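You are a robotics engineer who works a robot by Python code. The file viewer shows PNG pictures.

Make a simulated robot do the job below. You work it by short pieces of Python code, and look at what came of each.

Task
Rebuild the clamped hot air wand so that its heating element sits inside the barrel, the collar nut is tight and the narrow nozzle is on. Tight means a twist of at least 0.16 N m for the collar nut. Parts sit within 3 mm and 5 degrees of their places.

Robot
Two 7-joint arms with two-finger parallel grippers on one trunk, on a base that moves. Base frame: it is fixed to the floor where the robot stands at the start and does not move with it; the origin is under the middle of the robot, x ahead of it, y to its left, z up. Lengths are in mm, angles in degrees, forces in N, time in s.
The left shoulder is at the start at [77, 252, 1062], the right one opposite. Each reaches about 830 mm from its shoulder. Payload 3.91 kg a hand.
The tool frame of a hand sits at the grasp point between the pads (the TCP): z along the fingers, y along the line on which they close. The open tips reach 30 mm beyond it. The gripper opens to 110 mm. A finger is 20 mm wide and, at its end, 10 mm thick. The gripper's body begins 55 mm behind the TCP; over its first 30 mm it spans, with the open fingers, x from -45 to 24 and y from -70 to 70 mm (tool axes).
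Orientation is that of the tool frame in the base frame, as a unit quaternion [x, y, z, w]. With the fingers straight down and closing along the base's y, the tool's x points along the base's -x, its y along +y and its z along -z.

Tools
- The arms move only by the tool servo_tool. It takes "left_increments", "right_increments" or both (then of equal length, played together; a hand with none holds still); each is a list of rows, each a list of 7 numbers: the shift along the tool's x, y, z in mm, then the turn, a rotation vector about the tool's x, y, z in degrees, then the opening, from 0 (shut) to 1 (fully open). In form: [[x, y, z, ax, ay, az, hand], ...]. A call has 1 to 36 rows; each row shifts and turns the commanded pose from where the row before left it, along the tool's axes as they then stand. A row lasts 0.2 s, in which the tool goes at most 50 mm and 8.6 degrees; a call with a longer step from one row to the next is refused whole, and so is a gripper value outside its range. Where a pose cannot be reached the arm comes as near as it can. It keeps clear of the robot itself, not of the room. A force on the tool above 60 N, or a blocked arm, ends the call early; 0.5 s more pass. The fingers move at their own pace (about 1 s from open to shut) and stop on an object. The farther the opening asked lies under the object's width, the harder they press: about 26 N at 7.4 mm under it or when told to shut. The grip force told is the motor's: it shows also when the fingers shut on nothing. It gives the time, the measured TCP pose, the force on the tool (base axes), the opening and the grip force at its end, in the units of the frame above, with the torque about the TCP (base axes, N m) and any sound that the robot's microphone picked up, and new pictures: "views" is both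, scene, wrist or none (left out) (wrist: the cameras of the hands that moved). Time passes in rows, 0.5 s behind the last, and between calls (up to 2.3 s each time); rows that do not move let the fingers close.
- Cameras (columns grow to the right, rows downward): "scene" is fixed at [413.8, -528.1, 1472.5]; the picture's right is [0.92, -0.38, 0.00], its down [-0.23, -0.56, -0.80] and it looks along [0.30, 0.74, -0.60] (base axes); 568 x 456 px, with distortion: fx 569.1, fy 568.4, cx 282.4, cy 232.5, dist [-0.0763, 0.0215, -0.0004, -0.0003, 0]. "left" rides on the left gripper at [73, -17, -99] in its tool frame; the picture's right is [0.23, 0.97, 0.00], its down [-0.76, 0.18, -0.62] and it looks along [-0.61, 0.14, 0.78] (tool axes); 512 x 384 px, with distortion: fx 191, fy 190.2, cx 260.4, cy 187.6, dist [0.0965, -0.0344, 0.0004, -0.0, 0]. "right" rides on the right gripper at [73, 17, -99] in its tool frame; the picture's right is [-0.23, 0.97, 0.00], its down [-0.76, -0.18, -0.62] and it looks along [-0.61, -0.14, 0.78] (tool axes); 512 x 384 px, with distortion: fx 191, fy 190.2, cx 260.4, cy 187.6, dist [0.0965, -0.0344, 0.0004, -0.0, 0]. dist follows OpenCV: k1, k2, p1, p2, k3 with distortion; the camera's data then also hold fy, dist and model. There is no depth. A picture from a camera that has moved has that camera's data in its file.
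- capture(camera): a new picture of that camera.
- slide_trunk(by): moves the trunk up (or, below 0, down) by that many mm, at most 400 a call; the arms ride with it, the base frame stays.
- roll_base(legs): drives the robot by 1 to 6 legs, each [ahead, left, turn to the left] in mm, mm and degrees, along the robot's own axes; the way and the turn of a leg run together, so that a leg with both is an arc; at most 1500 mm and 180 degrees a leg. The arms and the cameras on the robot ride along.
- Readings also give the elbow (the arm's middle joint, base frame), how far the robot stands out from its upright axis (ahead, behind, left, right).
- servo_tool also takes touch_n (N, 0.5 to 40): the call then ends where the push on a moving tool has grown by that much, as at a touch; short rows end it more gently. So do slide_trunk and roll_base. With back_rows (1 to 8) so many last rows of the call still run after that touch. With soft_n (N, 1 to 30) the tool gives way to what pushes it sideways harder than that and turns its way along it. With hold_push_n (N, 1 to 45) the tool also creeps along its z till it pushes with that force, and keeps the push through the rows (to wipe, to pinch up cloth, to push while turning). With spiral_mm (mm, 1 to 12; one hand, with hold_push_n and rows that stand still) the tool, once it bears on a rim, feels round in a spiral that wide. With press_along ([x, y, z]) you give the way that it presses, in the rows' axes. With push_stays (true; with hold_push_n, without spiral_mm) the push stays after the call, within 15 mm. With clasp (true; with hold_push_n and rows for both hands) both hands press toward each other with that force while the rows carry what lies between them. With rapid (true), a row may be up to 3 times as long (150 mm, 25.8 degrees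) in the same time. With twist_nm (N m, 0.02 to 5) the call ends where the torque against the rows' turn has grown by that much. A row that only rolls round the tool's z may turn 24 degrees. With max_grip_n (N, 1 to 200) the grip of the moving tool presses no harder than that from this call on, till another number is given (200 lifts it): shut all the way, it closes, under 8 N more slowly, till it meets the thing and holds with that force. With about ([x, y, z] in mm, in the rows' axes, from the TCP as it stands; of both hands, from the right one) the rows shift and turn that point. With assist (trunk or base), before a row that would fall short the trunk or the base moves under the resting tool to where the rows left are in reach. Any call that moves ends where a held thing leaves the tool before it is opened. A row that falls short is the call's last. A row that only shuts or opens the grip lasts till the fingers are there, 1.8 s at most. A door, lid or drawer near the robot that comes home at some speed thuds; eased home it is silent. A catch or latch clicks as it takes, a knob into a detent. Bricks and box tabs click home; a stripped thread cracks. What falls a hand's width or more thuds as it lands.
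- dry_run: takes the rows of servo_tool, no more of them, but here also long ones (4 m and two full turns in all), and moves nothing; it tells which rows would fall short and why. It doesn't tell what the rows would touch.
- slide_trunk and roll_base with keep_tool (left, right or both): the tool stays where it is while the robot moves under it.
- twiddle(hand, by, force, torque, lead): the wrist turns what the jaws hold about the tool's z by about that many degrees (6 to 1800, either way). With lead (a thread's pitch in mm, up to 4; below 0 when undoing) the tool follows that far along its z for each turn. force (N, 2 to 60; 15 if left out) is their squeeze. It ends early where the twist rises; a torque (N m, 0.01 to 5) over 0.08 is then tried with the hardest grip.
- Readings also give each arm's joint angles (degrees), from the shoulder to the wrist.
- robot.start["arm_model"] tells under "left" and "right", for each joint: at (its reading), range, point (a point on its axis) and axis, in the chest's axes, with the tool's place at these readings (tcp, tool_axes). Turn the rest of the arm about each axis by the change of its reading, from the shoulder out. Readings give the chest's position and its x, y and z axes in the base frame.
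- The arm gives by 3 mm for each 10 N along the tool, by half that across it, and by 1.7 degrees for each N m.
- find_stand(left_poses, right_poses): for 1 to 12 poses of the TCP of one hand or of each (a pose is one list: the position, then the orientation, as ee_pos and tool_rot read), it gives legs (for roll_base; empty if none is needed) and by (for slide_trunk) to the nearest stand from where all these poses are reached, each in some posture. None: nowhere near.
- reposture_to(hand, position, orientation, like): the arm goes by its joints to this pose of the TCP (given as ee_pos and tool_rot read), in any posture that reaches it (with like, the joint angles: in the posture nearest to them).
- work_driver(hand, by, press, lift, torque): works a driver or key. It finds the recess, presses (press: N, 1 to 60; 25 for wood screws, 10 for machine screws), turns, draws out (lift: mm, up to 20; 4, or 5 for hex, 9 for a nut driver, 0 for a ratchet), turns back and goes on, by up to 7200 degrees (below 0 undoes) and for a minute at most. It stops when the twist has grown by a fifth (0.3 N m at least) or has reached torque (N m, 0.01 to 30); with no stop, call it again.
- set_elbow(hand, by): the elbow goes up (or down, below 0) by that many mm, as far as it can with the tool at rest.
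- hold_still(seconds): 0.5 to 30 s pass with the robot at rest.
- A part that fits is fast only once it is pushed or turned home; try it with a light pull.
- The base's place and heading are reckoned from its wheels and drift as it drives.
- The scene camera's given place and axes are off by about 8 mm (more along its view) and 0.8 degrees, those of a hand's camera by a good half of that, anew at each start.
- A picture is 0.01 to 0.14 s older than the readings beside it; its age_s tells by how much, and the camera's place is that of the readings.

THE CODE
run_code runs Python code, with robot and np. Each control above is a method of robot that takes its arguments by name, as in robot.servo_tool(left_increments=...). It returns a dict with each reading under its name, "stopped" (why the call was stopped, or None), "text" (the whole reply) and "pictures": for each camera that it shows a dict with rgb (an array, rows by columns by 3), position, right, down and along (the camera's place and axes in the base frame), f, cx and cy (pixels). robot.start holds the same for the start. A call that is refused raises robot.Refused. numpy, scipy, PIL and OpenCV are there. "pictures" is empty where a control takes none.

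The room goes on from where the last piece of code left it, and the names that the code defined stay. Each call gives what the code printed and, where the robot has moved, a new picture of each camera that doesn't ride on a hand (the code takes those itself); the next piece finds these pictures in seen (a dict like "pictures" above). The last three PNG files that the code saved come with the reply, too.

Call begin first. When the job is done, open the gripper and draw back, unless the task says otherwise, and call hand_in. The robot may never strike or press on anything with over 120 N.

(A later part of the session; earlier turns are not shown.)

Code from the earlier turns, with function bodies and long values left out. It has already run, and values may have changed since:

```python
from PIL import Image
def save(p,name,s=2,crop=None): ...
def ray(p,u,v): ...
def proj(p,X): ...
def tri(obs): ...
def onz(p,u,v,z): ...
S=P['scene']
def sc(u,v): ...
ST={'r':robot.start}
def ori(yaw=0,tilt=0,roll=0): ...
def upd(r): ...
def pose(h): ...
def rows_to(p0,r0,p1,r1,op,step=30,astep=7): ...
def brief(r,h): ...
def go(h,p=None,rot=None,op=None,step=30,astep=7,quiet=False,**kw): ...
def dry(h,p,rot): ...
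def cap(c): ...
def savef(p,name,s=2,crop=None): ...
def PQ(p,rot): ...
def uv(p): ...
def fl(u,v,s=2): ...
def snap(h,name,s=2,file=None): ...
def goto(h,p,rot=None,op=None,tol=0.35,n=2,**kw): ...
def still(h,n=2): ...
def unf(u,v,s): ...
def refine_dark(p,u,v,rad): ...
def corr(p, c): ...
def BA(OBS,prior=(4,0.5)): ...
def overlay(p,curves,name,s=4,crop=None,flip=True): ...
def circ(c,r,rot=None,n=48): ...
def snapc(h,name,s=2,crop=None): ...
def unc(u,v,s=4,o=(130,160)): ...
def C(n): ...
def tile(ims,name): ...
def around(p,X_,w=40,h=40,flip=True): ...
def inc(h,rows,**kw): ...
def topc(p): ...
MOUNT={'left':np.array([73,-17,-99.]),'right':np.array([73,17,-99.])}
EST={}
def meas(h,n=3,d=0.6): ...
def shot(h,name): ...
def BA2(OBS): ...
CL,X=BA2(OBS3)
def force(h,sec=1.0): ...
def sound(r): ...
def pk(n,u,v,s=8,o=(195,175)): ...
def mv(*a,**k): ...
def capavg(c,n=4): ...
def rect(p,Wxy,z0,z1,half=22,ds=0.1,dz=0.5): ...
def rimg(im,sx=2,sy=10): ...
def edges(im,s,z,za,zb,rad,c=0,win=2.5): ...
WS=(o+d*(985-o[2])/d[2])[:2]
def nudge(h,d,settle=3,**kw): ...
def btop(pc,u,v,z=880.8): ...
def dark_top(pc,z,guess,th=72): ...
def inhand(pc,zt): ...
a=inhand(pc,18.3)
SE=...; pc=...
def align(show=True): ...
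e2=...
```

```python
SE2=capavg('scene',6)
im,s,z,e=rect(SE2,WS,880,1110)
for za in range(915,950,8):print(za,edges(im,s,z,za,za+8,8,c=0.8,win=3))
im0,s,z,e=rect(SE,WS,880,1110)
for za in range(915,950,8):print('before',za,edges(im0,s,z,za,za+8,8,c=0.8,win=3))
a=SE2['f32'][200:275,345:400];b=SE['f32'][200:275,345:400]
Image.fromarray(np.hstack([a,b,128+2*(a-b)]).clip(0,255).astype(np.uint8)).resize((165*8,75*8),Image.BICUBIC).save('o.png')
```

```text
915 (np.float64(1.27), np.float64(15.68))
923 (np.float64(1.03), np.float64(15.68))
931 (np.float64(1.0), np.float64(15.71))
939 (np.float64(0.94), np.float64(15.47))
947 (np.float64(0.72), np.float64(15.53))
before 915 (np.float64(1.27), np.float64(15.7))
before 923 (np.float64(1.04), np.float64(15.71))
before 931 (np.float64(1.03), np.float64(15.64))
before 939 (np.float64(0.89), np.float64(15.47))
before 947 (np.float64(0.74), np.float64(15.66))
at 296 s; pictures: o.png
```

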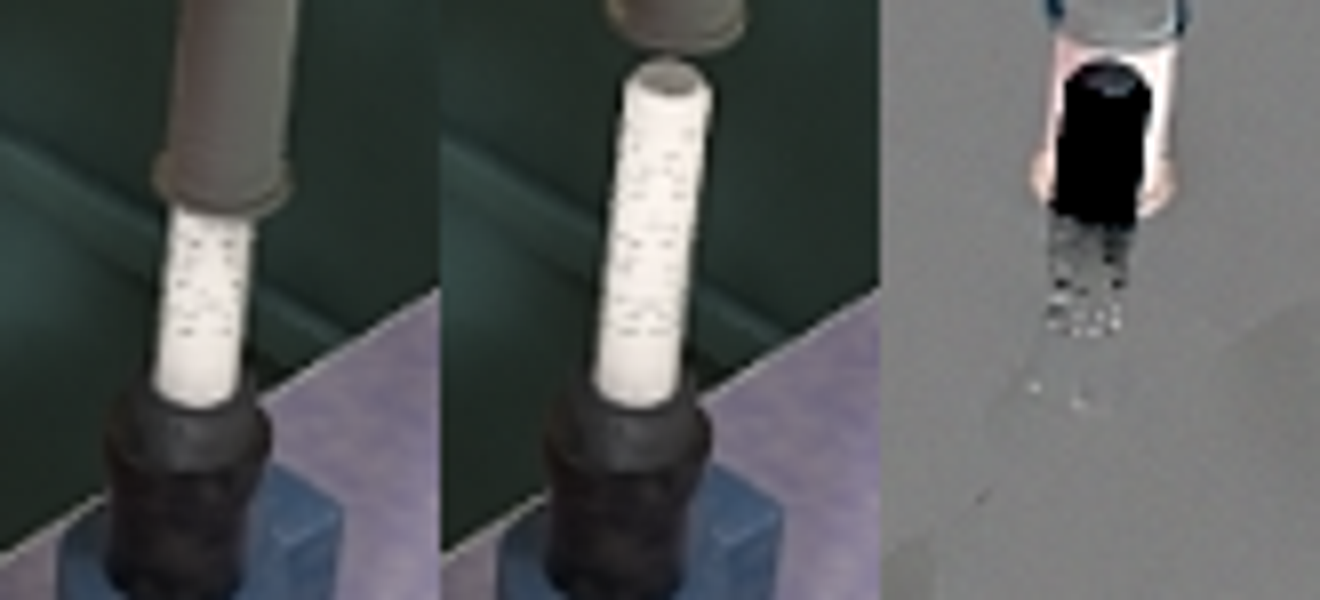

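```python
def align2():
    t,ro=EST['left'];SE=capavg('scene',3);zb=t[2]-105.5
    im,s,z,e=rect(SE,WS,880,1110)
    print('   scene barrel',[edges(im,s,z,za,za+15,11,c=0.8,win=3)[0].item() for za in(zb+18,zb+33,zb+48)],ro.as_quat().round(3))
for i in range(5):
    r=nudge('left',np.array([0,0,-10.])-(0.3*e if i==0 else 0),step=1,touch_n=3)
    print(EST['left'][0].round(1),r['left_ee_pos'],r['left_mean force'] if 'left_mean force' in r else r['left_contact_force'],r['left_opening'])
    align2()
    if r['stopped'] or 'heard' in r['text']:break
pc=shot('left','h7');overlay(pc,[],'o.png',8,(195,195,315,315))
s=cap('scene');save(s,'s.png',10,(335,180,415,280))
```

```text
[ 799.5   81.3 1048.4] [800.6, 82.1, 1048.7] [-0.13, -0.07, -0.15] 20.6
   scene barrel [1.51, 1.27, 1.08] [ 0.343  0.939 -0.001  0.001]
[ 799.5   81.3 1038.4] [801.1, 80.7, 1037.1] [-0.15, -0.23, -0.2] 20.6
   scene barrel [1.47, 1.33, 1.14] [ 0.343  0.939 -0.001  0.001]
[ 799.5   81.3 1028.4] [800.6, 81.7, 1028.3] [0.22, 0.02, -0.48] 20.6
   scene barrel [1.28, 1.13, 0.98] [ 0.343  0.939 -0.001  0.001]
[ 799.5   81.3 1018.4] [800.7, 81.3, 1018.7] [-0.11, 0.09, 0.07] 20.6
   scene barrel [2.2, 2.02, 1.88] [ 0.343  0.939 -0.001  0.001]
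[ 799.5   81.3 1008.4] [799.3, 79.9, 1009.8] [-0.08, -0.04, -0.48] 20.6
   scene barrel [1.48, 1.31, 1.27] [0.343 0.939 0.    0.   ]
at 310 s; pictures: scene, o.png, s.png
```

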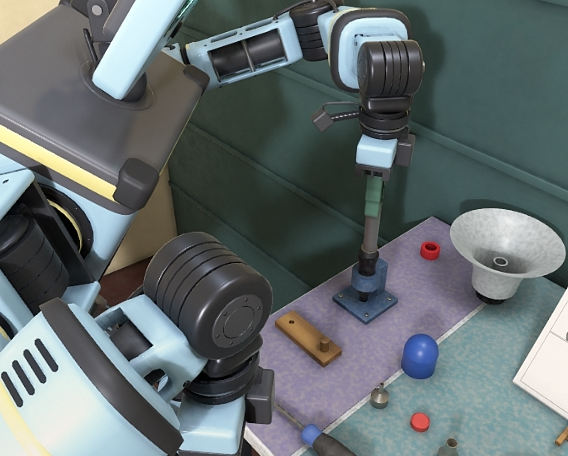

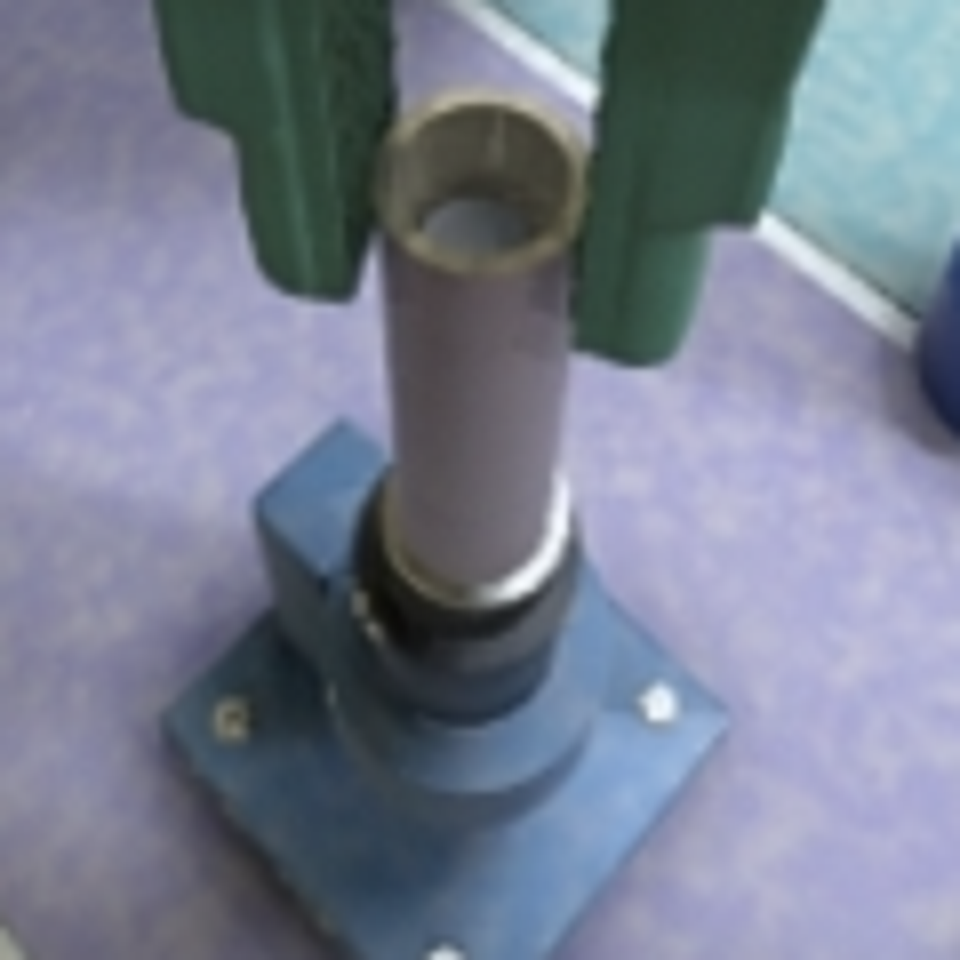

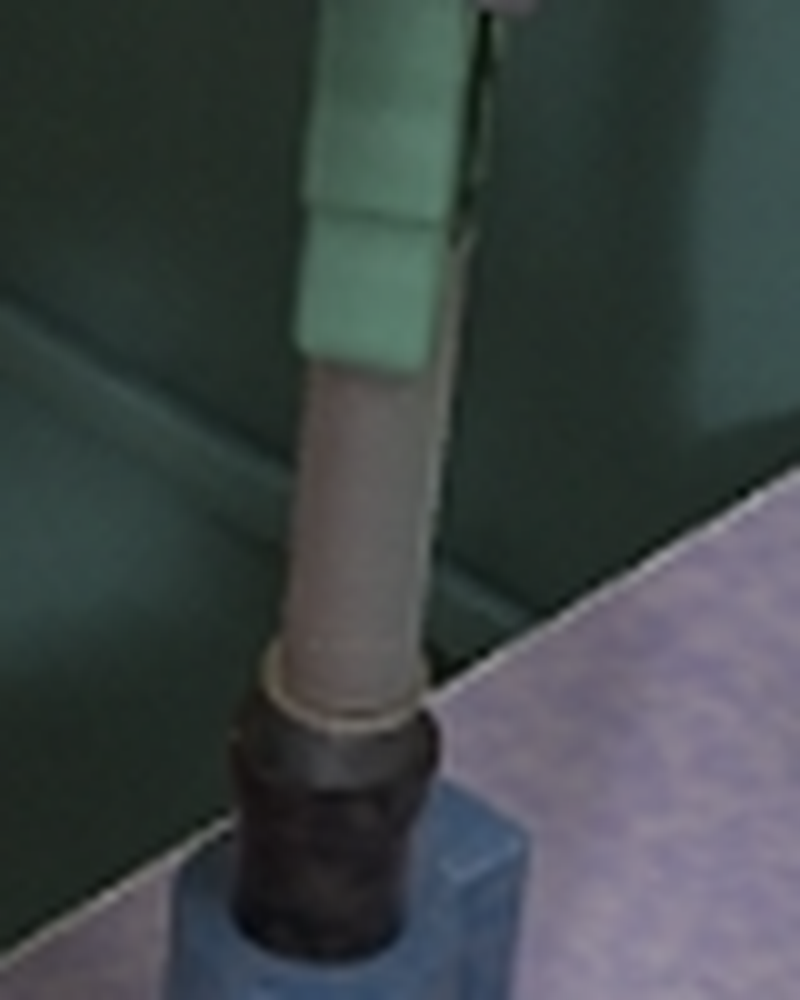

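```python
for i in range(5):
    r=nudge('left',np.array([0,0,-1.]),step=0.5,settle=4)
    print(EST['left'][0].round(1),r['left_ee_pos'],r['left_mean force'],r['left_opening'])
    if r['left_mean force'][2]>2.5 or 'heard' in r['text']:break
align2()
pc=shot('left','h8');overlay(pc,[],'o.png',8,(195,195,315,315))
```

```text
[ 799.5   81.3 1007.4] [799.3, 79.9, 1009.8] [0.12, -0.35, 2.49] 20.6
[ 799.5   81.3 1006.4] [800.0, 81.9, 1008.6] [0.49, 0.07, 3.6] 20.6
   scene barrel [1.43, 1.34, 1.32] [ 0.343  0.939 -0.001  0.001]
at 313 s; pictures: scene, o.png
```

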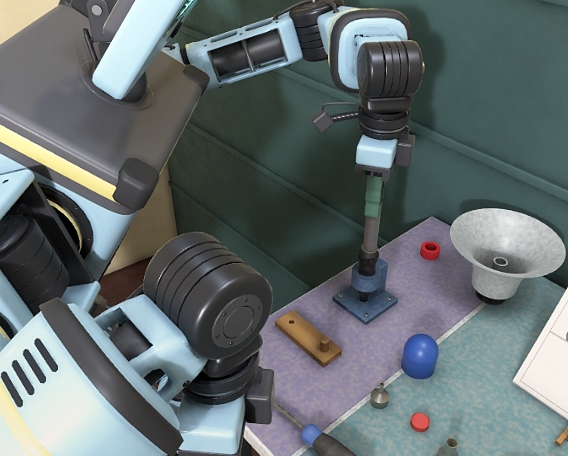

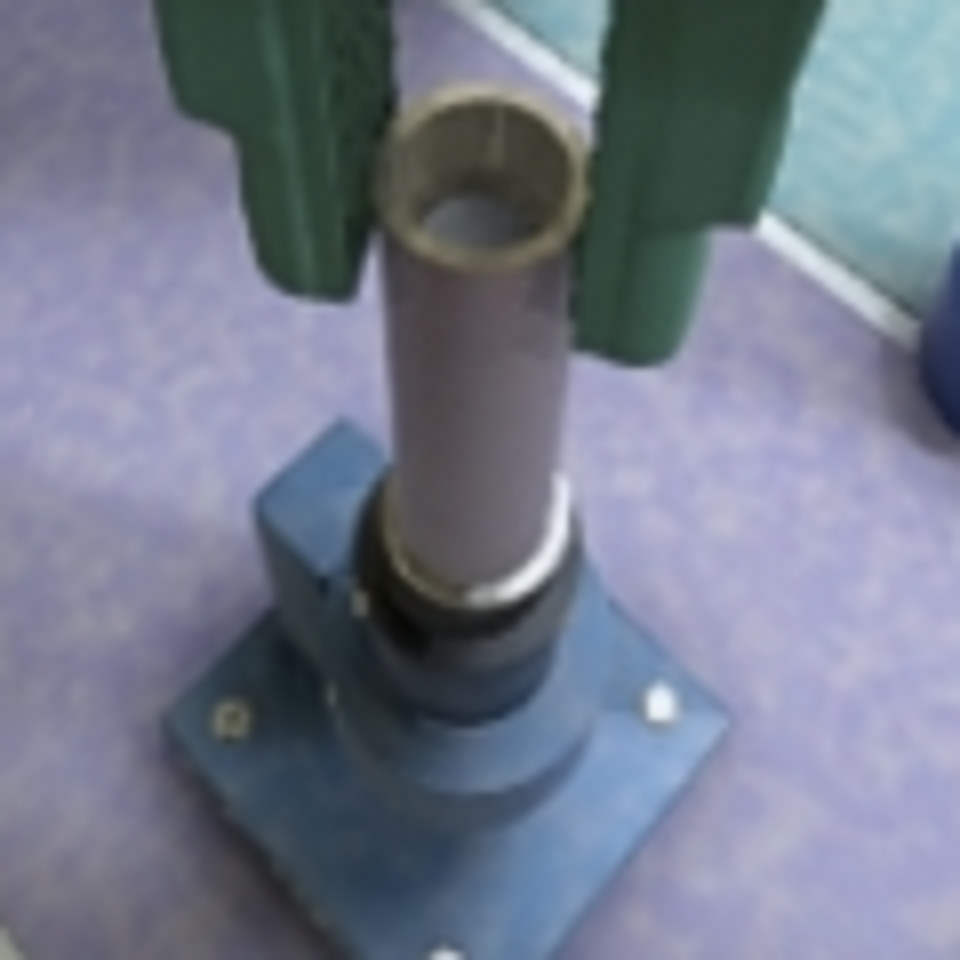

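```python
EST['left']=(np.array([800.2,81.2,1006.4]),EST['left'][1])
r=nudge('left',np.array([0,0,30.]),step=2,touch_n=4)
r=nudge('left',np.array([0,0,62.]),step=3,touch_n=4)
t,ro=EST['left']
mv('left',[690.5,3.5,t[2]],ro,step=10)
mv('left',[690.5,3.5,934],ro,step=12)
t,ro=meas('left',3);pc=shot('left','i1')
SE3=capavg('scene',3)
o,d=ray(S,325,345);PS=(o+d*(815-o[2])/d[2])[:2]
im,s,z,e=rect(SE3,PS,780,930)
im2,s2,z2,e2=rect(pc,t[:2],740,940)
tile([rimg(im,1,2),rimg(im2,1,2)],'o.png')
```

```text
left pos [693.3, 3.2, 1098.1] rot [0.343, 0.939, -0.001, 0.001] F [0.4, 0.3, -1.4] T [0.01, 0.01, 0.01] open 20.6 grip 4.1 stopped: None
left pos [691.2, 2.4, 938.4] rot [0.343, 0.939, -0.001, 0.001] F [-0.2, 0.4, -0.8] T [0.03, -0.01, -0.05] open 20.6 grip 4.1 stopped: None
meas [690.71   3.28 937.28] sd [0.86 0.67 0.62] yaw/tilt [-40.13  -0.07  -0.15]
at 332 s; pictures: scene, o.png
```

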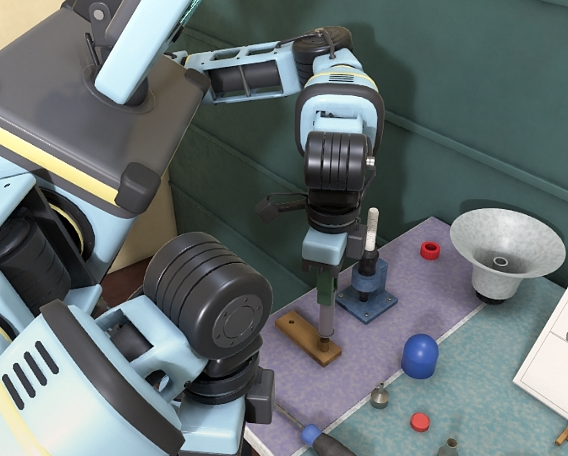

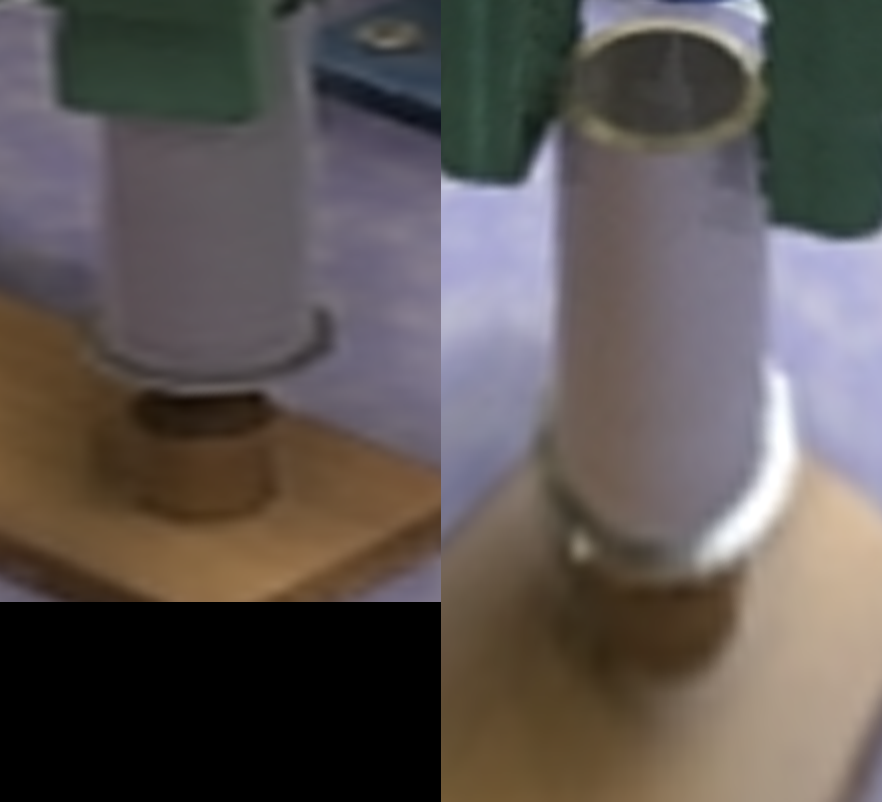

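```python
r=nudge('left',np.array([-0.2,0.1,-41.]),step=1.5,touch_n=2.5);brief(r,'left')
if abs(r['left_ee_pos'][2]-898)<3:
    mv('left',op=0.45,settle=5)
    t,ro=meas('left',2)
    mv('left',[t[0],t[1],1030],ori(-40))
    mv('left',[800.3,81.1,1030],ori(-40))
    mv('left',[800.3,81.1,967],ori(-40),step=10,touch_n=4)
    t,ro=meas('left',3);pc=shot('left','j1')
    im2,s2,z2,e2=rect(pc,t[:2],850,1000)
    print([edges(im2,s2,z2,za,za+10,8) for za in range(925,975,10)])
    overlay(pc,[(circ([t[0],t[1],977.5],6.5),'red'),(circ([t[0],t[1],902.7],13),'red')],'o.png',8,(195,175,315,295))
```

```text
>> stopped in row 27 (left hand): the force on the tool changed by as much as was asked; the commanded pose now lies on the row's line, as far along as the tool got
left pos [690.9, 4.0, 898.5] rot [0.343, 0.939, -0.001, 0.001] F [-0.2, 0.0, 0.3] T [-0.02, -0.06, 0.01] open 20.6 grip 3.2 stopped: stopped in row 27 (left hand): the force on the tool changed by as much as was asked; the commanded pose now lies on the row's line, as far along as the tool got
left pos [690.9, 4.0, 898.5] rot [0.343, 0.939, -0.001, 0.001] F [0.4, 0.5, 0.3] T [0.02, 0.01, 0.02] open 49.7 grip 0.1 stopped: None
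meas [690.09   2.67 899.12] sd [1.08 0.04 0.33] yaw/tilt [-40.13  -0.07  -0.15]
left pos [690.4, 1.9, 1033.7] rot [0.343, 0.939, 0.0, 0.0] F [0.6, 0.1, 0.1] T [0.01, 0.0, -0.02] open 49.7 grip 0.0 stopped: None
left pos [800.2, 82.3, 1030.8] rot [0.344, 0.939, 0.0, -0.003] F [-0.5, 0.1, -0.9] T [-0.02, 0.02, -0.02] open 49.7 grip 0.0 stopped: None
left pos [800.1, 82.7, 966.8] rot [0.343, 0.939, 0.0, -0.002] F [0.8, -1.0, -0.1] T [-0.01, -0.01, 0.01] open 49.7 grip 0.1 stopped: None
meas [799.84  82.38 966.83] sd [0.83 0.5  0.47] yaw/tilt [-40.24   0.32   0.12]
[(np.float64(1.29), np.float64(16.07)), (np.float64(1.21), np.float64(16.26)), (np.float64(1.34), np.float64(16.24)), (np.float64(1.27), np.float64(16.08)), (np.float64(1.23), np.float64(16.05))]
at 350 s; pictures: scene, o.png
```

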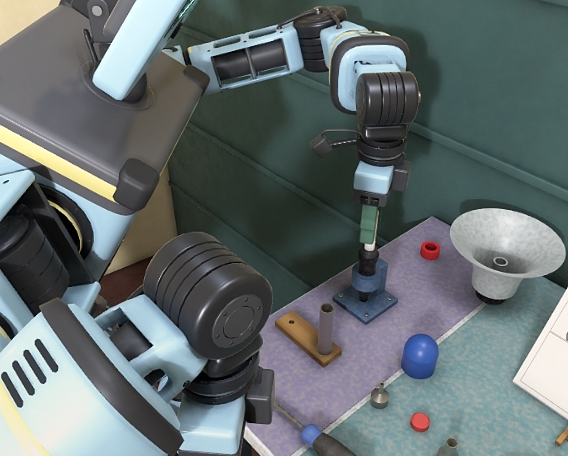

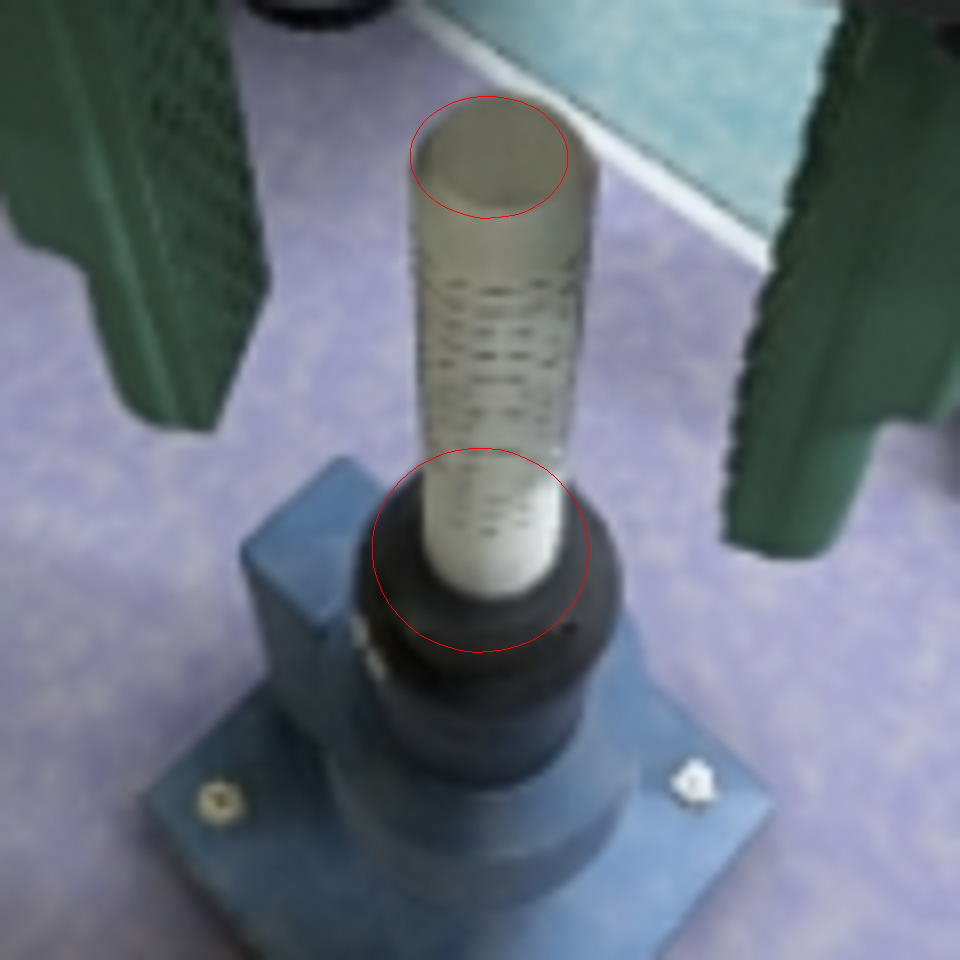

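```python
nudge('left',1.0*e2)
def elem_off():
    t,ro=EST['left'];pc=shot('left','j2');im2,s2,z2,e2=rect(pc,t[:2],850,1000)
    return np.mean([edges(im2,s2,z2,za,za+10,8)[0] for za in range(925,975,10)]),e2
print(elem_off())
mv('left',op=0.19,settle=4)
mv('left',op=0.0,max_grip_n=3,settle=10);force('left')
for j in range(5):
    r=inc('left',[[0,0,-0.6,0,0,0],[0]*6,[0]*6,[0]*6]);sound(r);print(r['left_ee_pos'],r.get('left_mean force'))
    if r['left_mean force'][2]<-1.5:break
```

```text
(np.float64(0.554), array([-0.48180227, -0.87627996,  0.        ]))
left pos [799.9, 81.6, 966.7] rot [0.344, 0.939, 0.0, -0.003] F [-0.4, 0.0, -0.4] T [0.0, -0.01, -0.04] open 22.8 grip 0.0 stopped: None
left pos [800.0, 81.7, 966.7] rot [0.343, 0.939, 0.001, -0.003] F [1.0, 0.2, 0.2] T [-0.01, 0.0, 0.0] open 15.2 grip 3.3 stopped: None
   >> heard: snap
F [ 0.6  0.5 -0.7] T [-0.01  0.02  0.03] open 15.2 grip 3.7
   >> heard: pop
[800.5, 82.4, 968.6] [0.08, 0.46, -0.2]
[800.7, 82.5, 968.5] [0.21, 0.44, -0.35]
[800.5, 82.0, 969.1] [0.35, 1.75, -0.77]
[800.9, 81.3, 970.0] [0.55, 1.15, -0.37]
[799.8, 79.8, 970.2] [1.07, 2.23, -0.58]
at 365 s; pictures: scene
```

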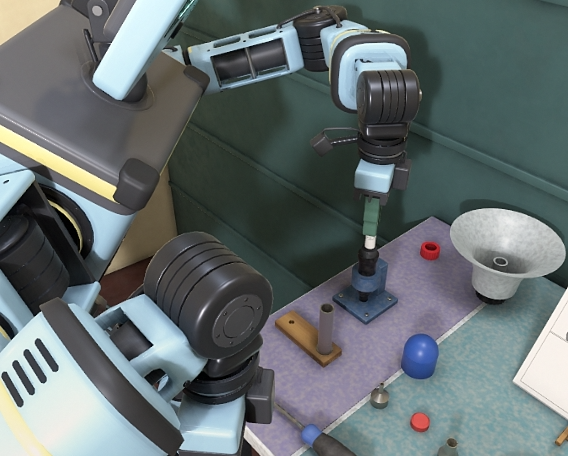

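```python
def step(h,d,n=3):
    t,ro=EST[h];dl=ro.inv().apply(d)
    r=inc(h,[[*dl,0,0,0]]+[[0]*6]*n);EST[h]=(t+np.array(d),pose(h)[1])
    hs=[l for l in r['text'].split('\n') if 'heard' in l]
    print(np.round(EST[h][0],1),r[h+'_ee_pos'],r.get(h+'_mean force'),r[h+'_wrist_torque'],r[h+'_opening'],hs)
    return r,hs
EST['left']=(EST['left'][0]+[0,0,3.0],EST['left'][1])
step('left',[0.2,0.5,0])
for j in range(14):
    r,hs=step('left',[0,0,-0.5])
    if r['left_mean force'][2]>2.0:break
```

```text
[799.6  82.  969.8] [799.9, 80.0, 970.3] [0.51, 0.6, 0.19] [0.05, -0.01, 0.0] 15.3 []
[799.6  82.  969.3] [801.4, 82.8, 969.6] [0.21, 0.02, -0.05] [-0.01, 0.06, -0.02] 15.2 []
[799.6  82.  968.8] [801.4, 81.9, 969.4] [-0.08, 0.7, -0.11] [0.09, -0.02, 0.02] 15.2 []
[799.6  82.  968.3] [801.4, 81.9, 969.4] [0.04, 0.54, -0.18] [-0.01, -0.01, -0.01] 15.2 []
[799.6  82.  967.8] [801.5, 81.6, 968.1] [0.4, 0.24, -0.19] [0.03, 0.01, 0.02] 15.2 []
[799.6  82.  967.3] [800.4, 82.4, 967.4] [0.28, 0.14, -0.26] [0.01, 0.0, 0.01] 15.2 []
[799.6  82.  966.8] [800.4, 82.4, 967.5] [0.04, -0.12, -0.24] [0.02, 0.03, -0.02] 15.2 []
[799.6  82.  966.3] [800.9, 80.7, 966.0] [0.56, 0.13, 0.51] [0.01, 0.03, 0.01] 15.2 []
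[799.6  82.  965.8] [800.8, 80.8, 966.0] [-0.22, 0.17, 2.35] [-0.01, 0.0, -0.01] 15.2 []
at 373 s; pictures: scene
```

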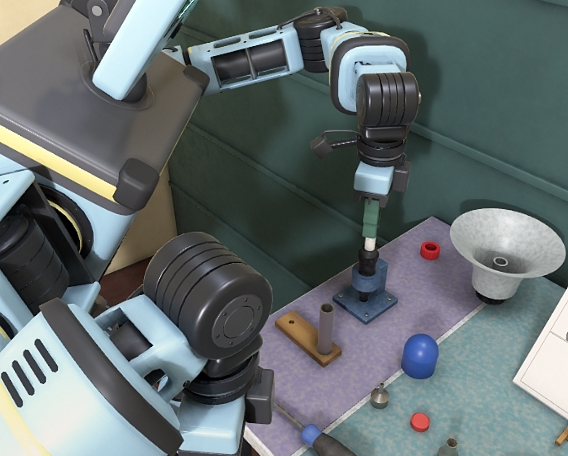

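```python
r,hs=step('left',[0,0,0.7])
r=mv('left',op=0.0,max_grip_n=12,settle=6)
for j in range(12):
    r,hs=step('left',[0,0,-0.3])
    if r['left_mean force'][2]>7 or hs:break
```

```text
[799.6  82.  966.5] [800.9, 80.8, 966.0] [-0.13, 0.0, 0.47] [0.03, -0.02, -0.03] 15.2 []
left pos [800.9, 80.8, 966.0] rot [0.344, 0.939, 0.0, -0.002] F [-0.1, -0.8, -0.5] T [0.02, -0.03, -0.01] open 14.9 grip 12.2 stopped: None
[799.6  82.  966.2] [800.9, 80.8, 966.0] [-0.03, -0.26, 0.1] [0.02, 0.0, 0.0] 14.9 []
[799.6  82.  965.9] [800.8, 80.8, 965.9] [-0.11, 0.26, 2.47] [0.01, -0.01, 0.0] 14.9 []
[799.6  82.  965.6] [800.8, 80.8, 965.9] [0.26, 0.39, 2.5] [-0.01, -0.06, -0.03] 14.9 []
[799.6  82.  965.3] [801.2, 80.6, 966.0] [-1.28, 0.9, 2.59] [0.06, 0.03, 0.01] 14.9 []
[799.6  82.  965. ] [801.2, 80.6, 966.0] [-1.51, 0.64, 4.57] [0.03, 0.07, 0.0] 14.9 []
[799.6  82.  964.7] [801.0, 80.7, 965.9] [0.01, 0.53, 4.62] [0.02, -0.02, 0.0] 14.9 []
[799.6  82.  964.4] [801.0, 80.7, 965.9] [0.0, 0.43, 4.72] [0.0, -0.03, 0.02] 14.9 []
[799.6  82.  964.1] [801.2, 80.7, 965.9] [-1.61, 1.24, 6.65] [0.09, 0.07, 0.05] 14.9 []
[799.6  82.  963.8] [801.2, 80.6, 965.9] [-0.96, 1.31, 6.58] [0.07, 0.04, -0.01] 14.9 []
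[799.6  82.  963.5] [801.0, 80.7, 965.9] [0.37, 0.59, 6.11] [0.03, -0.05, 0.02] 14.9 []
[799.6  82.  963.2] [800.8, 80.8, 965.9] [1.24, 0.16, 6.52] [0.01, -0.08, 0.01] 14.9 []
[799.6  82.  962.9] [800.9, 80.8, 965.9] [0.16, 0.24, 6.6] [0.0, -0.02, 0.02] 14.9 []
at 386 s; pictures: scene
```

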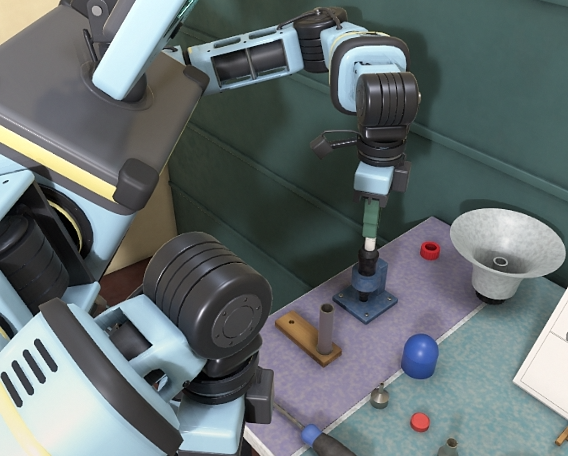

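```python
r,hs=step('left',[0,0,3.0])
for j in range(8):
    r,hs=step('left',[0,0,0.5])
    if r['left_mean force'][2]<-2.5 or hs:break
```

```text
[799.6  82.  965.9] [800.4, 81.1, 966.0] [0.19, 0.15, 0.68] [-0.02, -0.01, -0.03] 14.9 []
[799.6  82.  966.4] [800.5, 81.1, 966.0] [-0.15, -0.07, 0.41] [0.02, 0.0, -0.02] 14.9 []
[799.6  82.  966.9] [801.2, 80.8, 966.0] [-0.33, 0.59, -0.23] [0.02, 0.02, 0.02] 14.9 []
[799.6  82.  967.4] [800.7, 82.6, 967.7] [0.03, 0.02, -0.11] [0.0, -0.01, 0.0] 14.9 []
[799.6  82.  967.9] [800.7, 82.6, 967.7] [-0.02, 0.12, -0.34] [0.01, 0.03, -0.02] 14.9 []
[799.6  82.  968.4] [801.1, 81.4, 968.1] [-0.52, -0.24, -0.24] [-0.01, 0.0, -0.01] 14.9 []
[799.6  82.  968.9] [801.3, 81.9, 968.4] [-1.1, 1.24, -0.41] [0.06, 0.09, 0.0] 14.9 []
[799.6  82.  969.4] [800.3, 80.8, 968.8] [-1.99, 1.37, -1.25] [0.07, 0.15, -0.02] 14.9 []
[799.6  82.  969.9] [802.7, 81.8, 969.6] [-2.69, 1.13, -1.25] [0.06, 0.16, 0.0] 14.9 []
at 394 s; pictures: scene
```

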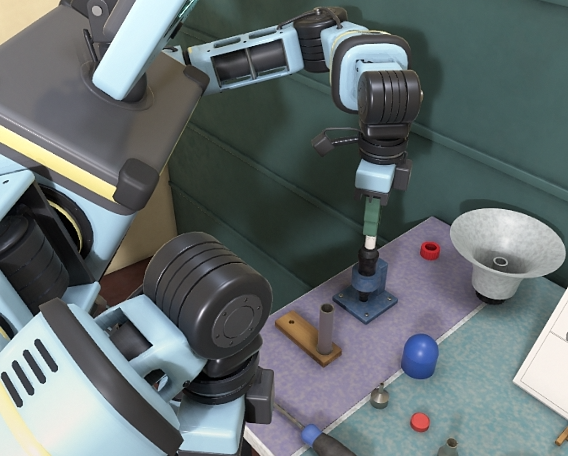

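```python
r,hs=step('left',[-0.2,0.2,-2.0])
r,hs=step('left',[0,0,-1.6])
r=mv('left',op=0.22,settle=6)
force('left',1.5);sound(ST['r'])
print(elem_off())
r=mv('left',op=0.0,max_grip_n=12,settle=8)
force('left');sound(ST['r'])
```

```text
[799.4  82.2 967.9] [801.4, 81.8, 967.9] [-0.9, 0.98, 0.35] [0.05, 0.06, 0.01] 14.9 []
[799.4  82.2 966.3] [800.9, 81.9, 966.1] [-2.06, 0.95, 1.9] [0.06, 0.13, -0.02] 14.9 []
left pos [800.7, 79.7, 965.8] rot [0.344, 0.939, 0.001, -0.001] F [0.5, 0.0, -0.1] T [0.03, -0.03, -0.01] open 24.3 grip 0.1 stopped: None
F [0.3 0.9 0.4] T [ 0.02  0.   -0.01] open 24.3 grip 0.1
(np.float64(-0.8859999999999999), array([-0.48002705, -0.87725369,  0.        ]))
left pos [801.0, 82.8, 965.3] rot [0.343, 0.939, 0.0, 0.0] F [-0.8, 1.1, -0.1] T [0.01, -0.02, 0.01] open 15.1 grip 10.1 stopped: None
   >> heard: snap
F [ 1.2  0.5 -0.1] T [-0.01 -0.03  0.03] open 15.1 grip 10.0
at 403 s; pictures: scene
```

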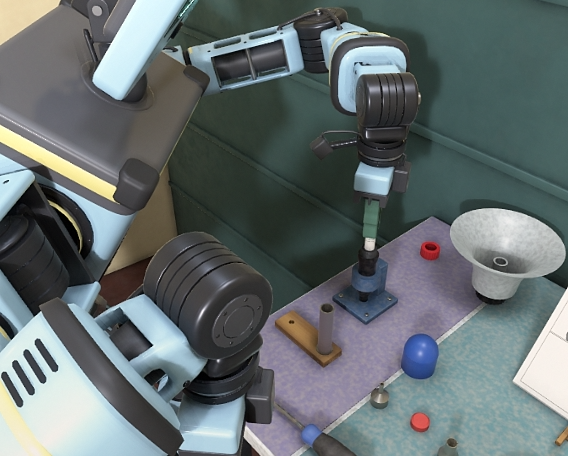

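```python
r=mv('left',op=0.0,max_grip_n=22,settle=6)
for j in range(14):
    r,hs=step('left',[0,0,0.4])
    if r['left_mean force'][2]<-14 or hs:break
```

```text
left pos [801.0, 82.8, 965.3] rot [0.343, 0.939, 0.0, 0.0] F [-0.8, 1.2, -0.1] T [0.01, 0.01, -0.03] open 14.8 grip 25.7 stopped: None
[799.4  82.2 966.7] [801.0, 82.8, 965.3] [-0.1, -0.23, 0.08] [-0.05, 0.02, 0.02] 14.8 []
[799.4  82.2 967.1] [801.1, 82.8, 965.3] [-0.11, -0.07, -0.24] [-0.04, 0.01, 0.01] 14.8 []
[799.4  82.2 967.5] [801.0, 82.8, 965.3] [1.32, -0.9, -2.95] [-0.04, -0.09, -0.01] 14.8 []
[799.4  82.2 967.9] [800.3, 82.1, 967.4] [1.57, -0.23, 0.61] [-0.06, -0.15, -0.01] 14.8 ['heard: pop']
at 409 s; pictures: scene
```

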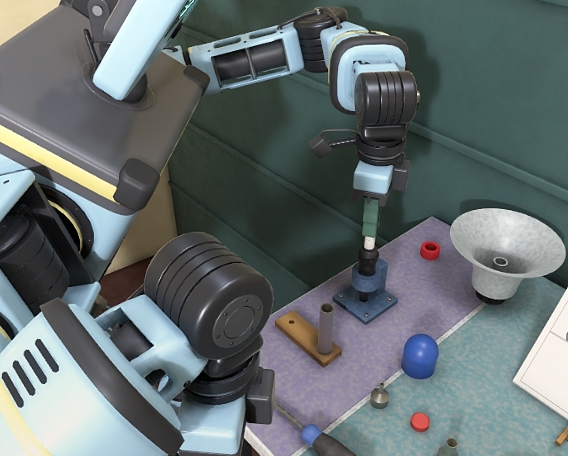

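```python
r,hs=step('left',[0.2,0,-1.5])
for j in range(22):
    r,hs=step('left',[0,0,-0.5])
    if r['left_mean force'][2]>17 or hs:break
```

```text
[799.6  82.2 966.4] [799.3, 81.5, 967.9] [2.74, -1.18, 0.68] [-0.1, -0.21, 0.05] 14.8 []
[799.6  82.2 965.9] [800.5, 81.2, 965.0] [1.11, -0.39, 0.19] [0.0, -0.07, 0.04] 14.8 []
[799.6  82.2 965.4] [800.5, 81.2, 965.0] [0.91, -0.08, -0.52] [0.02, -0.03, -0.04] 14.8 []
[799.6  82.2 964.9] [800.3, 81.3, 965.0] [1.99, -0.61, 0.01] [-0.06, -0.14, -0.02] 14.8 []
[799.6  82.2 964.4] [800.3, 81.7, 964.9] [2.55, -2.14, 1.57] [-0.15, -0.11, 0.01] 14.8 []
[799.6  82.2 963.9] [800.2, 81.6, 964.9] [2.71, -0.73, 3.64] [-0.03, -0.14, 0.01] 14.8 []
[799.6  82.2 963.4] [800.2, 81.6, 964.9] [3.12, -0.87, 4.2] [-0.05, -0.15, -0.03] 14.8 []
[799.6  82.2 962.9] [800.2, 81.6, 964.9] [2.91, -0.96, 4.16] [-0.06, -0.15, -0.02] 14.8 []
[799.6  82.2 962.4] [800.2, 81.6, 964.9] [2.98, -0.68, 6.21] [-0.06, -0.14, -0.02] 14.8 []
[799.6  82.2 961.9] [800.1, 81.6, 964.9] [2.7, -0.42, 8.32] [-0.04, -0.18, -0.01] 14.8 []
[799.6  82.2 961.4] [800.3, 81.5, 964.9] [1.12, 0.05, 8.25] [0.04, -0.05, -0.02] 14.8 []
[799.6  82.2 960.9] [800.3, 81.4, 964.9] [1.55, 0.48, 8.08] [0.01, -0.04, -0.02] 14.8 []
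[799.6  82.2 960.4] [800.4, 81.7, 964.9] [0.63, -1.04, 9.58] [-0.08, -0.02, 0.03] 14.8 []
[799.6  82.2 959.9] [800.4, 81.5, 964.9] [1.46, 0.06, 9.97] [0.03, -0.04, -0.04] 14.8 []
[799.6  82.2 959.4] [800.2, 81.2, 964.9] [1.9, 2.75, 12.37] [0.12, -0.12, -0.04] 14.8 []
[799.6  82.2 958.9] [800.3, 81.3, 964.9] [1.98, 1.48, 13.06] [0.08, -0.04, 0.01] 14.8 []
[799.6  82.2 958.4] [800.2, 81.1, 964.9] [2.22, 2.48, 14.16] [0.16, -0.1, 0.0] 14.8 []
[799.6  82.2 957.9] [800.2, 81.2, 964.9] [1.67, 1.23, 16.1] [0.09, -0.04, 0.02] 14.8 []
[799.6  82.2 957.4] [800.4, 81.1, 964.9] [0.25, 2.07, 15.58] [0.09, 0.03, -0.02] 14.8 []
[799.6  82.2 956.9] [800.3, 81.4, 964.9] [0.89, -0.43, 15.55] [-0.01, 0.01, 0.04] 14.8 []
[799.6  82.2 956.4] [800.3, 81.5, 964.9] [1.06, -0.92, 17.76] [-0.04, -0.02, -0.02] 14.8 []
at 428 s; pictures: scene
```

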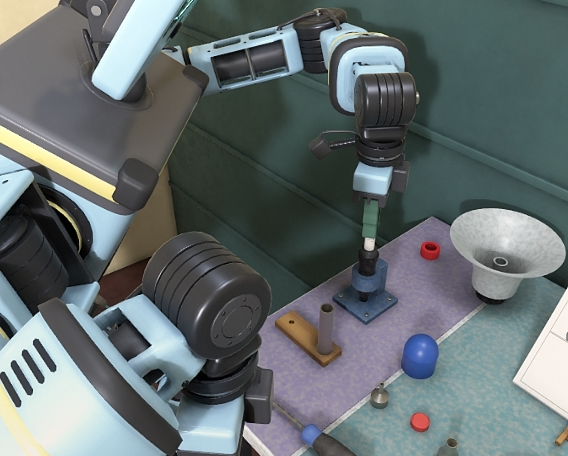

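```python
r,hs=step('left',[0.2,0,8.5])
r=mv('left',op=0.45,settle=6)
t,ro=meas('left',2)
def fetch_barrel(grip=12,zt=899):
    t,ro=EST['left']
    mv('left',[t[0],t[1],1030],ori(-40))
    mv('left',[690.6,3.2,1030],ori(-40),op=0.5)
    mv('left',[690.6,3.2,925],ori(-40))
    mv('left',[690.6,3.2,zt],ori(-40),step=8,touch_n=4)
    t,ro=meas('left',3)
    for i in range(5):
        pc=shot('left','h2');t,ro=EST['left']
        b_,rad=dark_top(pc,880.8,t,85);d=b_-t;d[2]=zt-t[2]
        print(d.round(2),rad,ro.as_quat().round(3))
        if not 8.5<rad<11:return False
        if np.linalg.norm(d)<0.6:break
        nudge('left',d*0.7)
    mv('left',op=0.27,settle=4)
    mv('left',op=0.0,max_grip_n=grip,settle=10);force('left');return True
if fetch_barrel():
    nudge('left',np.array([0,0,40.]),step=4,touch_n=5)
    t,ro=EST['left']
    mv('left',[t[0],t[1],1097],ro,step=15)
    mv('left',[800.3,81.1,1097],ro,step=12)
    t,ro=meas('left',3)
    align()
```

```text
[799.8  82.2 964.9] [799.7, 82.7, 965.8] [0.26, -1.9, -0.3] [-0.17, -0.01, 0.02] 14.8 []
left pos [799.7, 82.9, 966.1] rot [0.344, 0.939, 0.003, -0.001] F [0.1, -0.6, -0.2] T [0.01, -0.02, 0.0] open 49.7 grip 0.0 stopped: None
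meas [800.84  82.19 964.42] sd [0.84 0.57 0.48] yaw/tilt [-40.13  -0.08   0.22]
left pos [801.1, 82.7, 1031.6] rot [0.343, 0.939, -0.003, -0.001] F [0.1, 0.3, -0.4] T [0.03, 0.01, 0.0] open 49.7 grip 0.0 stopped: None
left pos [690.8, 2.9, 1031.1] rot [0.342, 0.94, 0.0, 0.0] F [0.1, 0.1, -0.5] T [0.0, 0.0, 0.05] open 54.8 grip 0.1 stopped: None
left pos [689.0, 2.6, 927.5] rot [0.344, 0.939, 0.0, -0.002] F [0.0, 0.2, -0.3] T [-0.02, 0.01, -0.01] open 54.8 grip 0.0 stopped: None
left pos [691.7, 3.1, 900.6] rot [0.344, 0.939, 0.0, -0.002] F [0.2, -0.2, 0.2] T [0.0, -0.01, 0.03] open 54.8 grip 0.0 stopped: None
meas [691.     2.3  899.89] sd [1.11 0.36 0.42] yaw/tilt [-40.24   0.22   0.08]
[-0.55  0.72 -0.89] 9.700790364452514 [ 0.344  0.939  0.    -0.002]
[ 0.31  0.5  -0.27] 9.55927849236573 [ 0.344  0.939  0.    -0.002]
[ 0.31  0.31 -0.08] 9.637909029348286 [ 0.344  0.939  0.    -0.002]
left pos [691.6, 2.6, 899.5] rot [0.344, 0.939, 0.0, -0.002] F [-0.2, 0.4, -0.1] T [0.01, 0.01, -0.01] open 30.1 grip 0.0 stopped: None
left pos [691.6, 2.6, 899.5] rot [0.344, 0.939, 0.0, -0.002] F [0.0, 1.2, 0.1] T [-0.02, 0.03, -0.02] open 20.6 grip 10.1 stopped: None
F [-0.6  0.4 -0.1] T [-0.01 -0.03 -0.03] open 20.6 grip 9.2
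left pos [690.0, 4.4, 1098.8] rot [0.344, 0.939, 0.0, -0.002] F [0.8, 0.1, -0.3] T [-0.02, -0.03, 0.01] open 20.6 grip 10.6 stopped: None
left pos [799.2, 84.4, 1097.7] rot [0.344, 0.939, 0.0, -0.002] F [0.0, -0.1, 0.5] T [0.0, 0.0, -0.02] open 20.6 grip 10.1 stopped: None
meas [ 799.48   82.64 1097.53] sd [1.07 0.56 0.75] yaw/tilt [-40.24   0.22   0.08]
scene barrel [[0.63, 21.53], [0.73, 21.59], [0.7, 21.86]] | hand barrel [[-0.66, 21.02], [-0.57, 21.17], [-0.6, 20.68]] | hand elem [[0.72, 16.23], [0.71, 15.83], [0.64, 15.66], [0.3, 16.53], [0.35, 16.93]] e [ 0.83 -0.55  0.  ] [-0.48 -0.88  0.  ] [ 0.344  0.939  0.    -0.002]
at 462 s; pictures: scene, o.png
```

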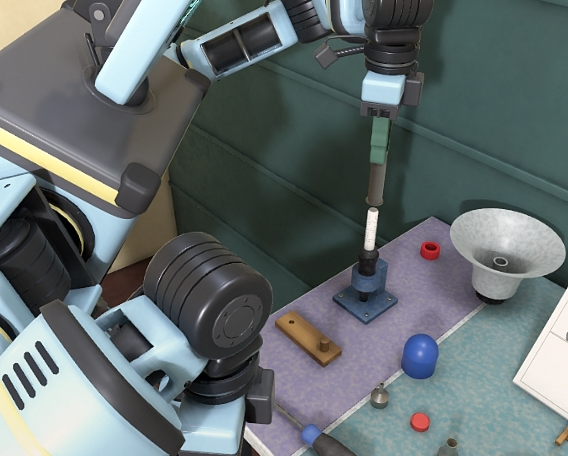

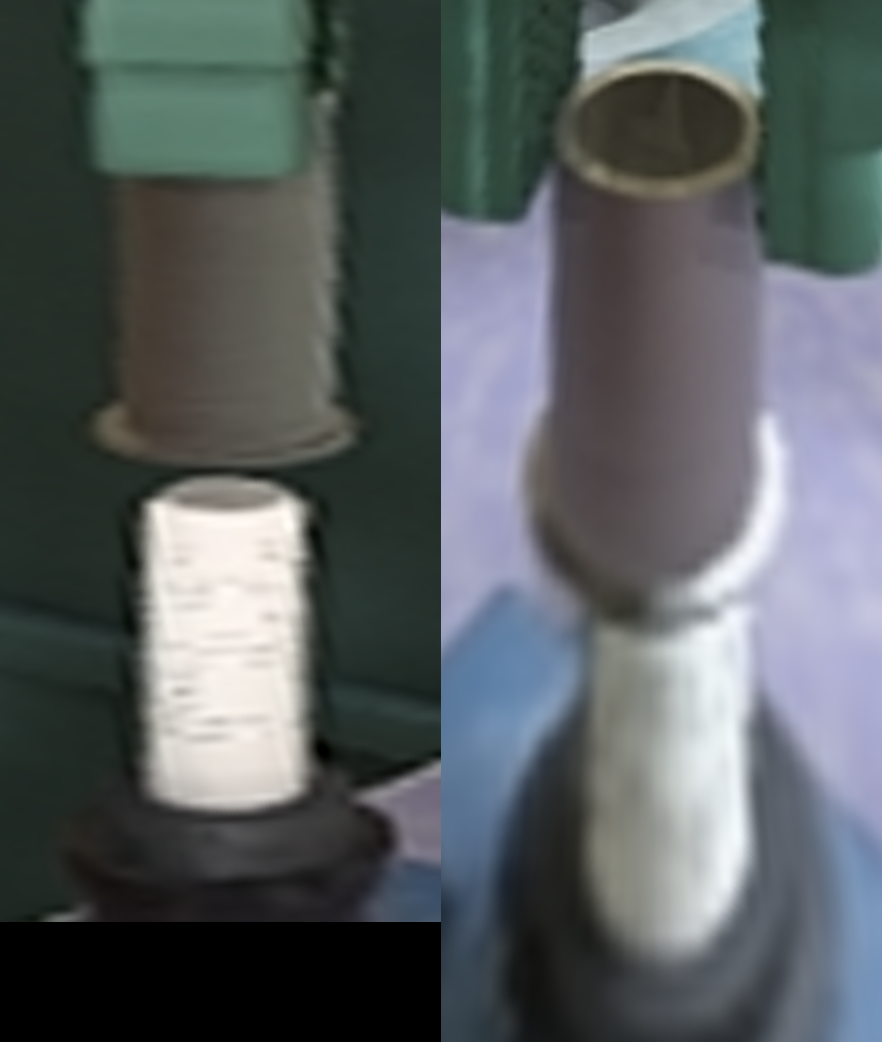

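```python
t,ro=EST['left'];ey=-ro.apply([0,1,0]);ey[2]=0
nudge('left',12*ey)
r=nudge('left',np.array([0,0,-11.]),step=2,touch_n=2)
for j in range(16):
    r,hs=step('left',[0,0,-0.6])
    if r['left_mean force'][2]>7 or hs:break
s=cap('scene');save(s,'s.png',10,(335,150,415,250))
```

```text
[ 791.7   73.5 1085.9] [793.2, 72.1, 1086.5] [-0.06, 0.19, -0.55] [0.01, -0.03, -0.03] 20.6 []
[ 791.7   73.5 1085.3] [793.2, 72.1, 1086.5] [-0.1, -0.35, -0.15] [0.02, -0.03, -0.01] 20.6 []
[ 791.7   73.5 1084.7] [793.2, 72.1, 1086.5] [0.26, 0.03, -0.2] [-0.01, -0.01, 0.0] 20.6 []
[ 791.7   73.5 1084.1] [791.9, 72.1, 1083.9] [-0.1, 0.25, -0.23] [-0.01, 0.01, 0.0] 20.6 []
[ 791.7   73.5 1083.5] [792.1, 72.9, 1083.9] [-0.12, 0.16, -0.35] [-0.02, 0.03, 0.0] 20.6 []
[ 791.7   73.5 1082.9] [792.1, 72.9, 1083.9] [-0.25, 0.52, -0.27] [0.0, 0.05, 0.02] 20.6 []
[ 791.7   73.5 1082.3] [792.7, 72.3, 1082.6] [0.11, 0.02, -0.34] [0.03, -0.01, 0.02] 20.6 []
[ 791.7   73.5 1081.7] [792.0, 70.5, 1082.1] [0.18, -0.65, 0.56] [0.03, -0.01, 0.03] 20.6 ['heard: snap']
at 472 s; pictures: scene, s.png
```

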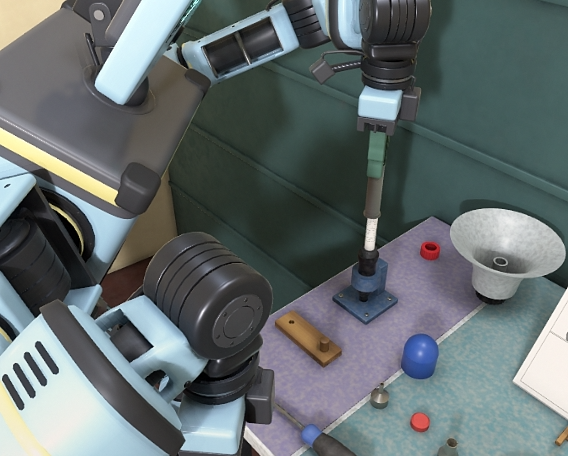

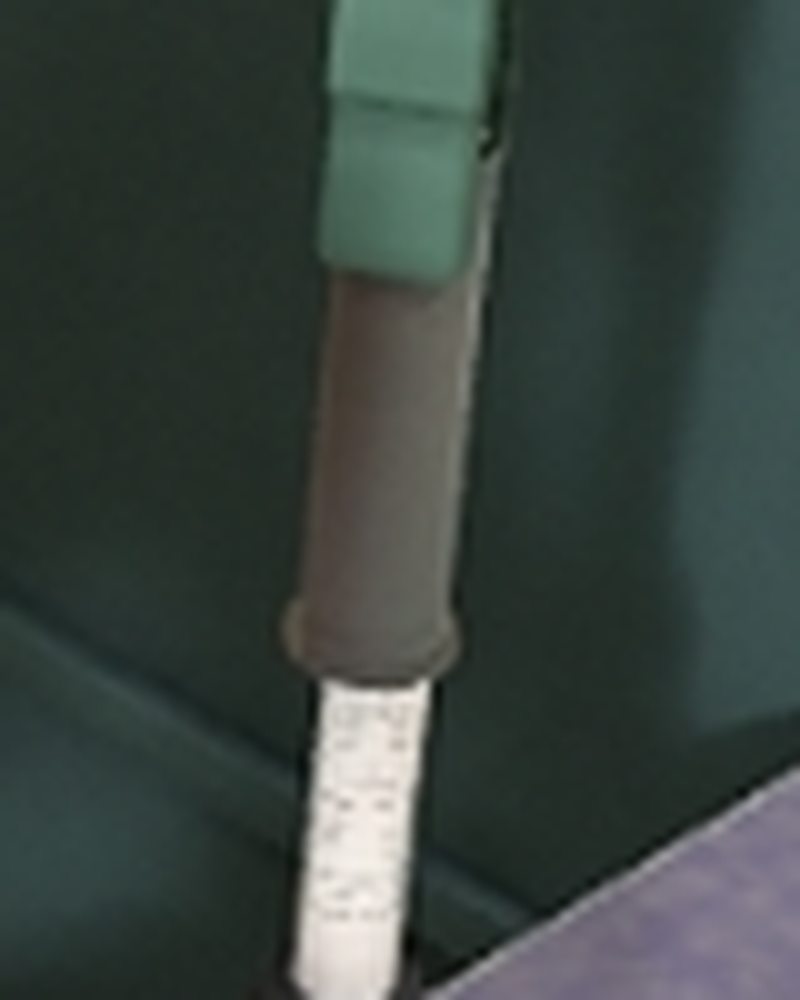

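```python
nudge('left',np.array([0,0,10.]),step=2)
nudge('left',-11*ey,step=3)
r=mv('left',op=0.0,max_grip_n=3,settle=6)
t,ro=meas('left',2)
sb,hb,he,e,e2=align()
```

```text
left pos [799.2, 81.0, 1092.8] rot [0.344, 0.939, 0.0, -0.002] F [1.2, -0.1, 0.4] T [0.01, 0.01, 0.0] open 20.9 grip 3.4 stopped: None
meas [ 798.7    81.94 1092.15] sd [0.73 0.52 0.9 ] yaw/tilt [-40.24   0.22   0.08]
scene barrel [[-0.09, 21.5], [-0.09, 21.55], [-0.07, 21.73]] | hand barrel [[-0.55, 20.83], [-0.54, 21.1], [-0.38, 21.1]] | hand elem [[-0.8, 15.56], [-0.9, 15.81], [-0.51, 16.18], [-0.47, 15.97], [-0.69, 16.07]] e [ 0.83 -0.55  0.  ] [-0.48 -0.88  0.  ] [ 0.344  0.939  0.    -0.002]
at 479 s; pictures: scene, o.png
```

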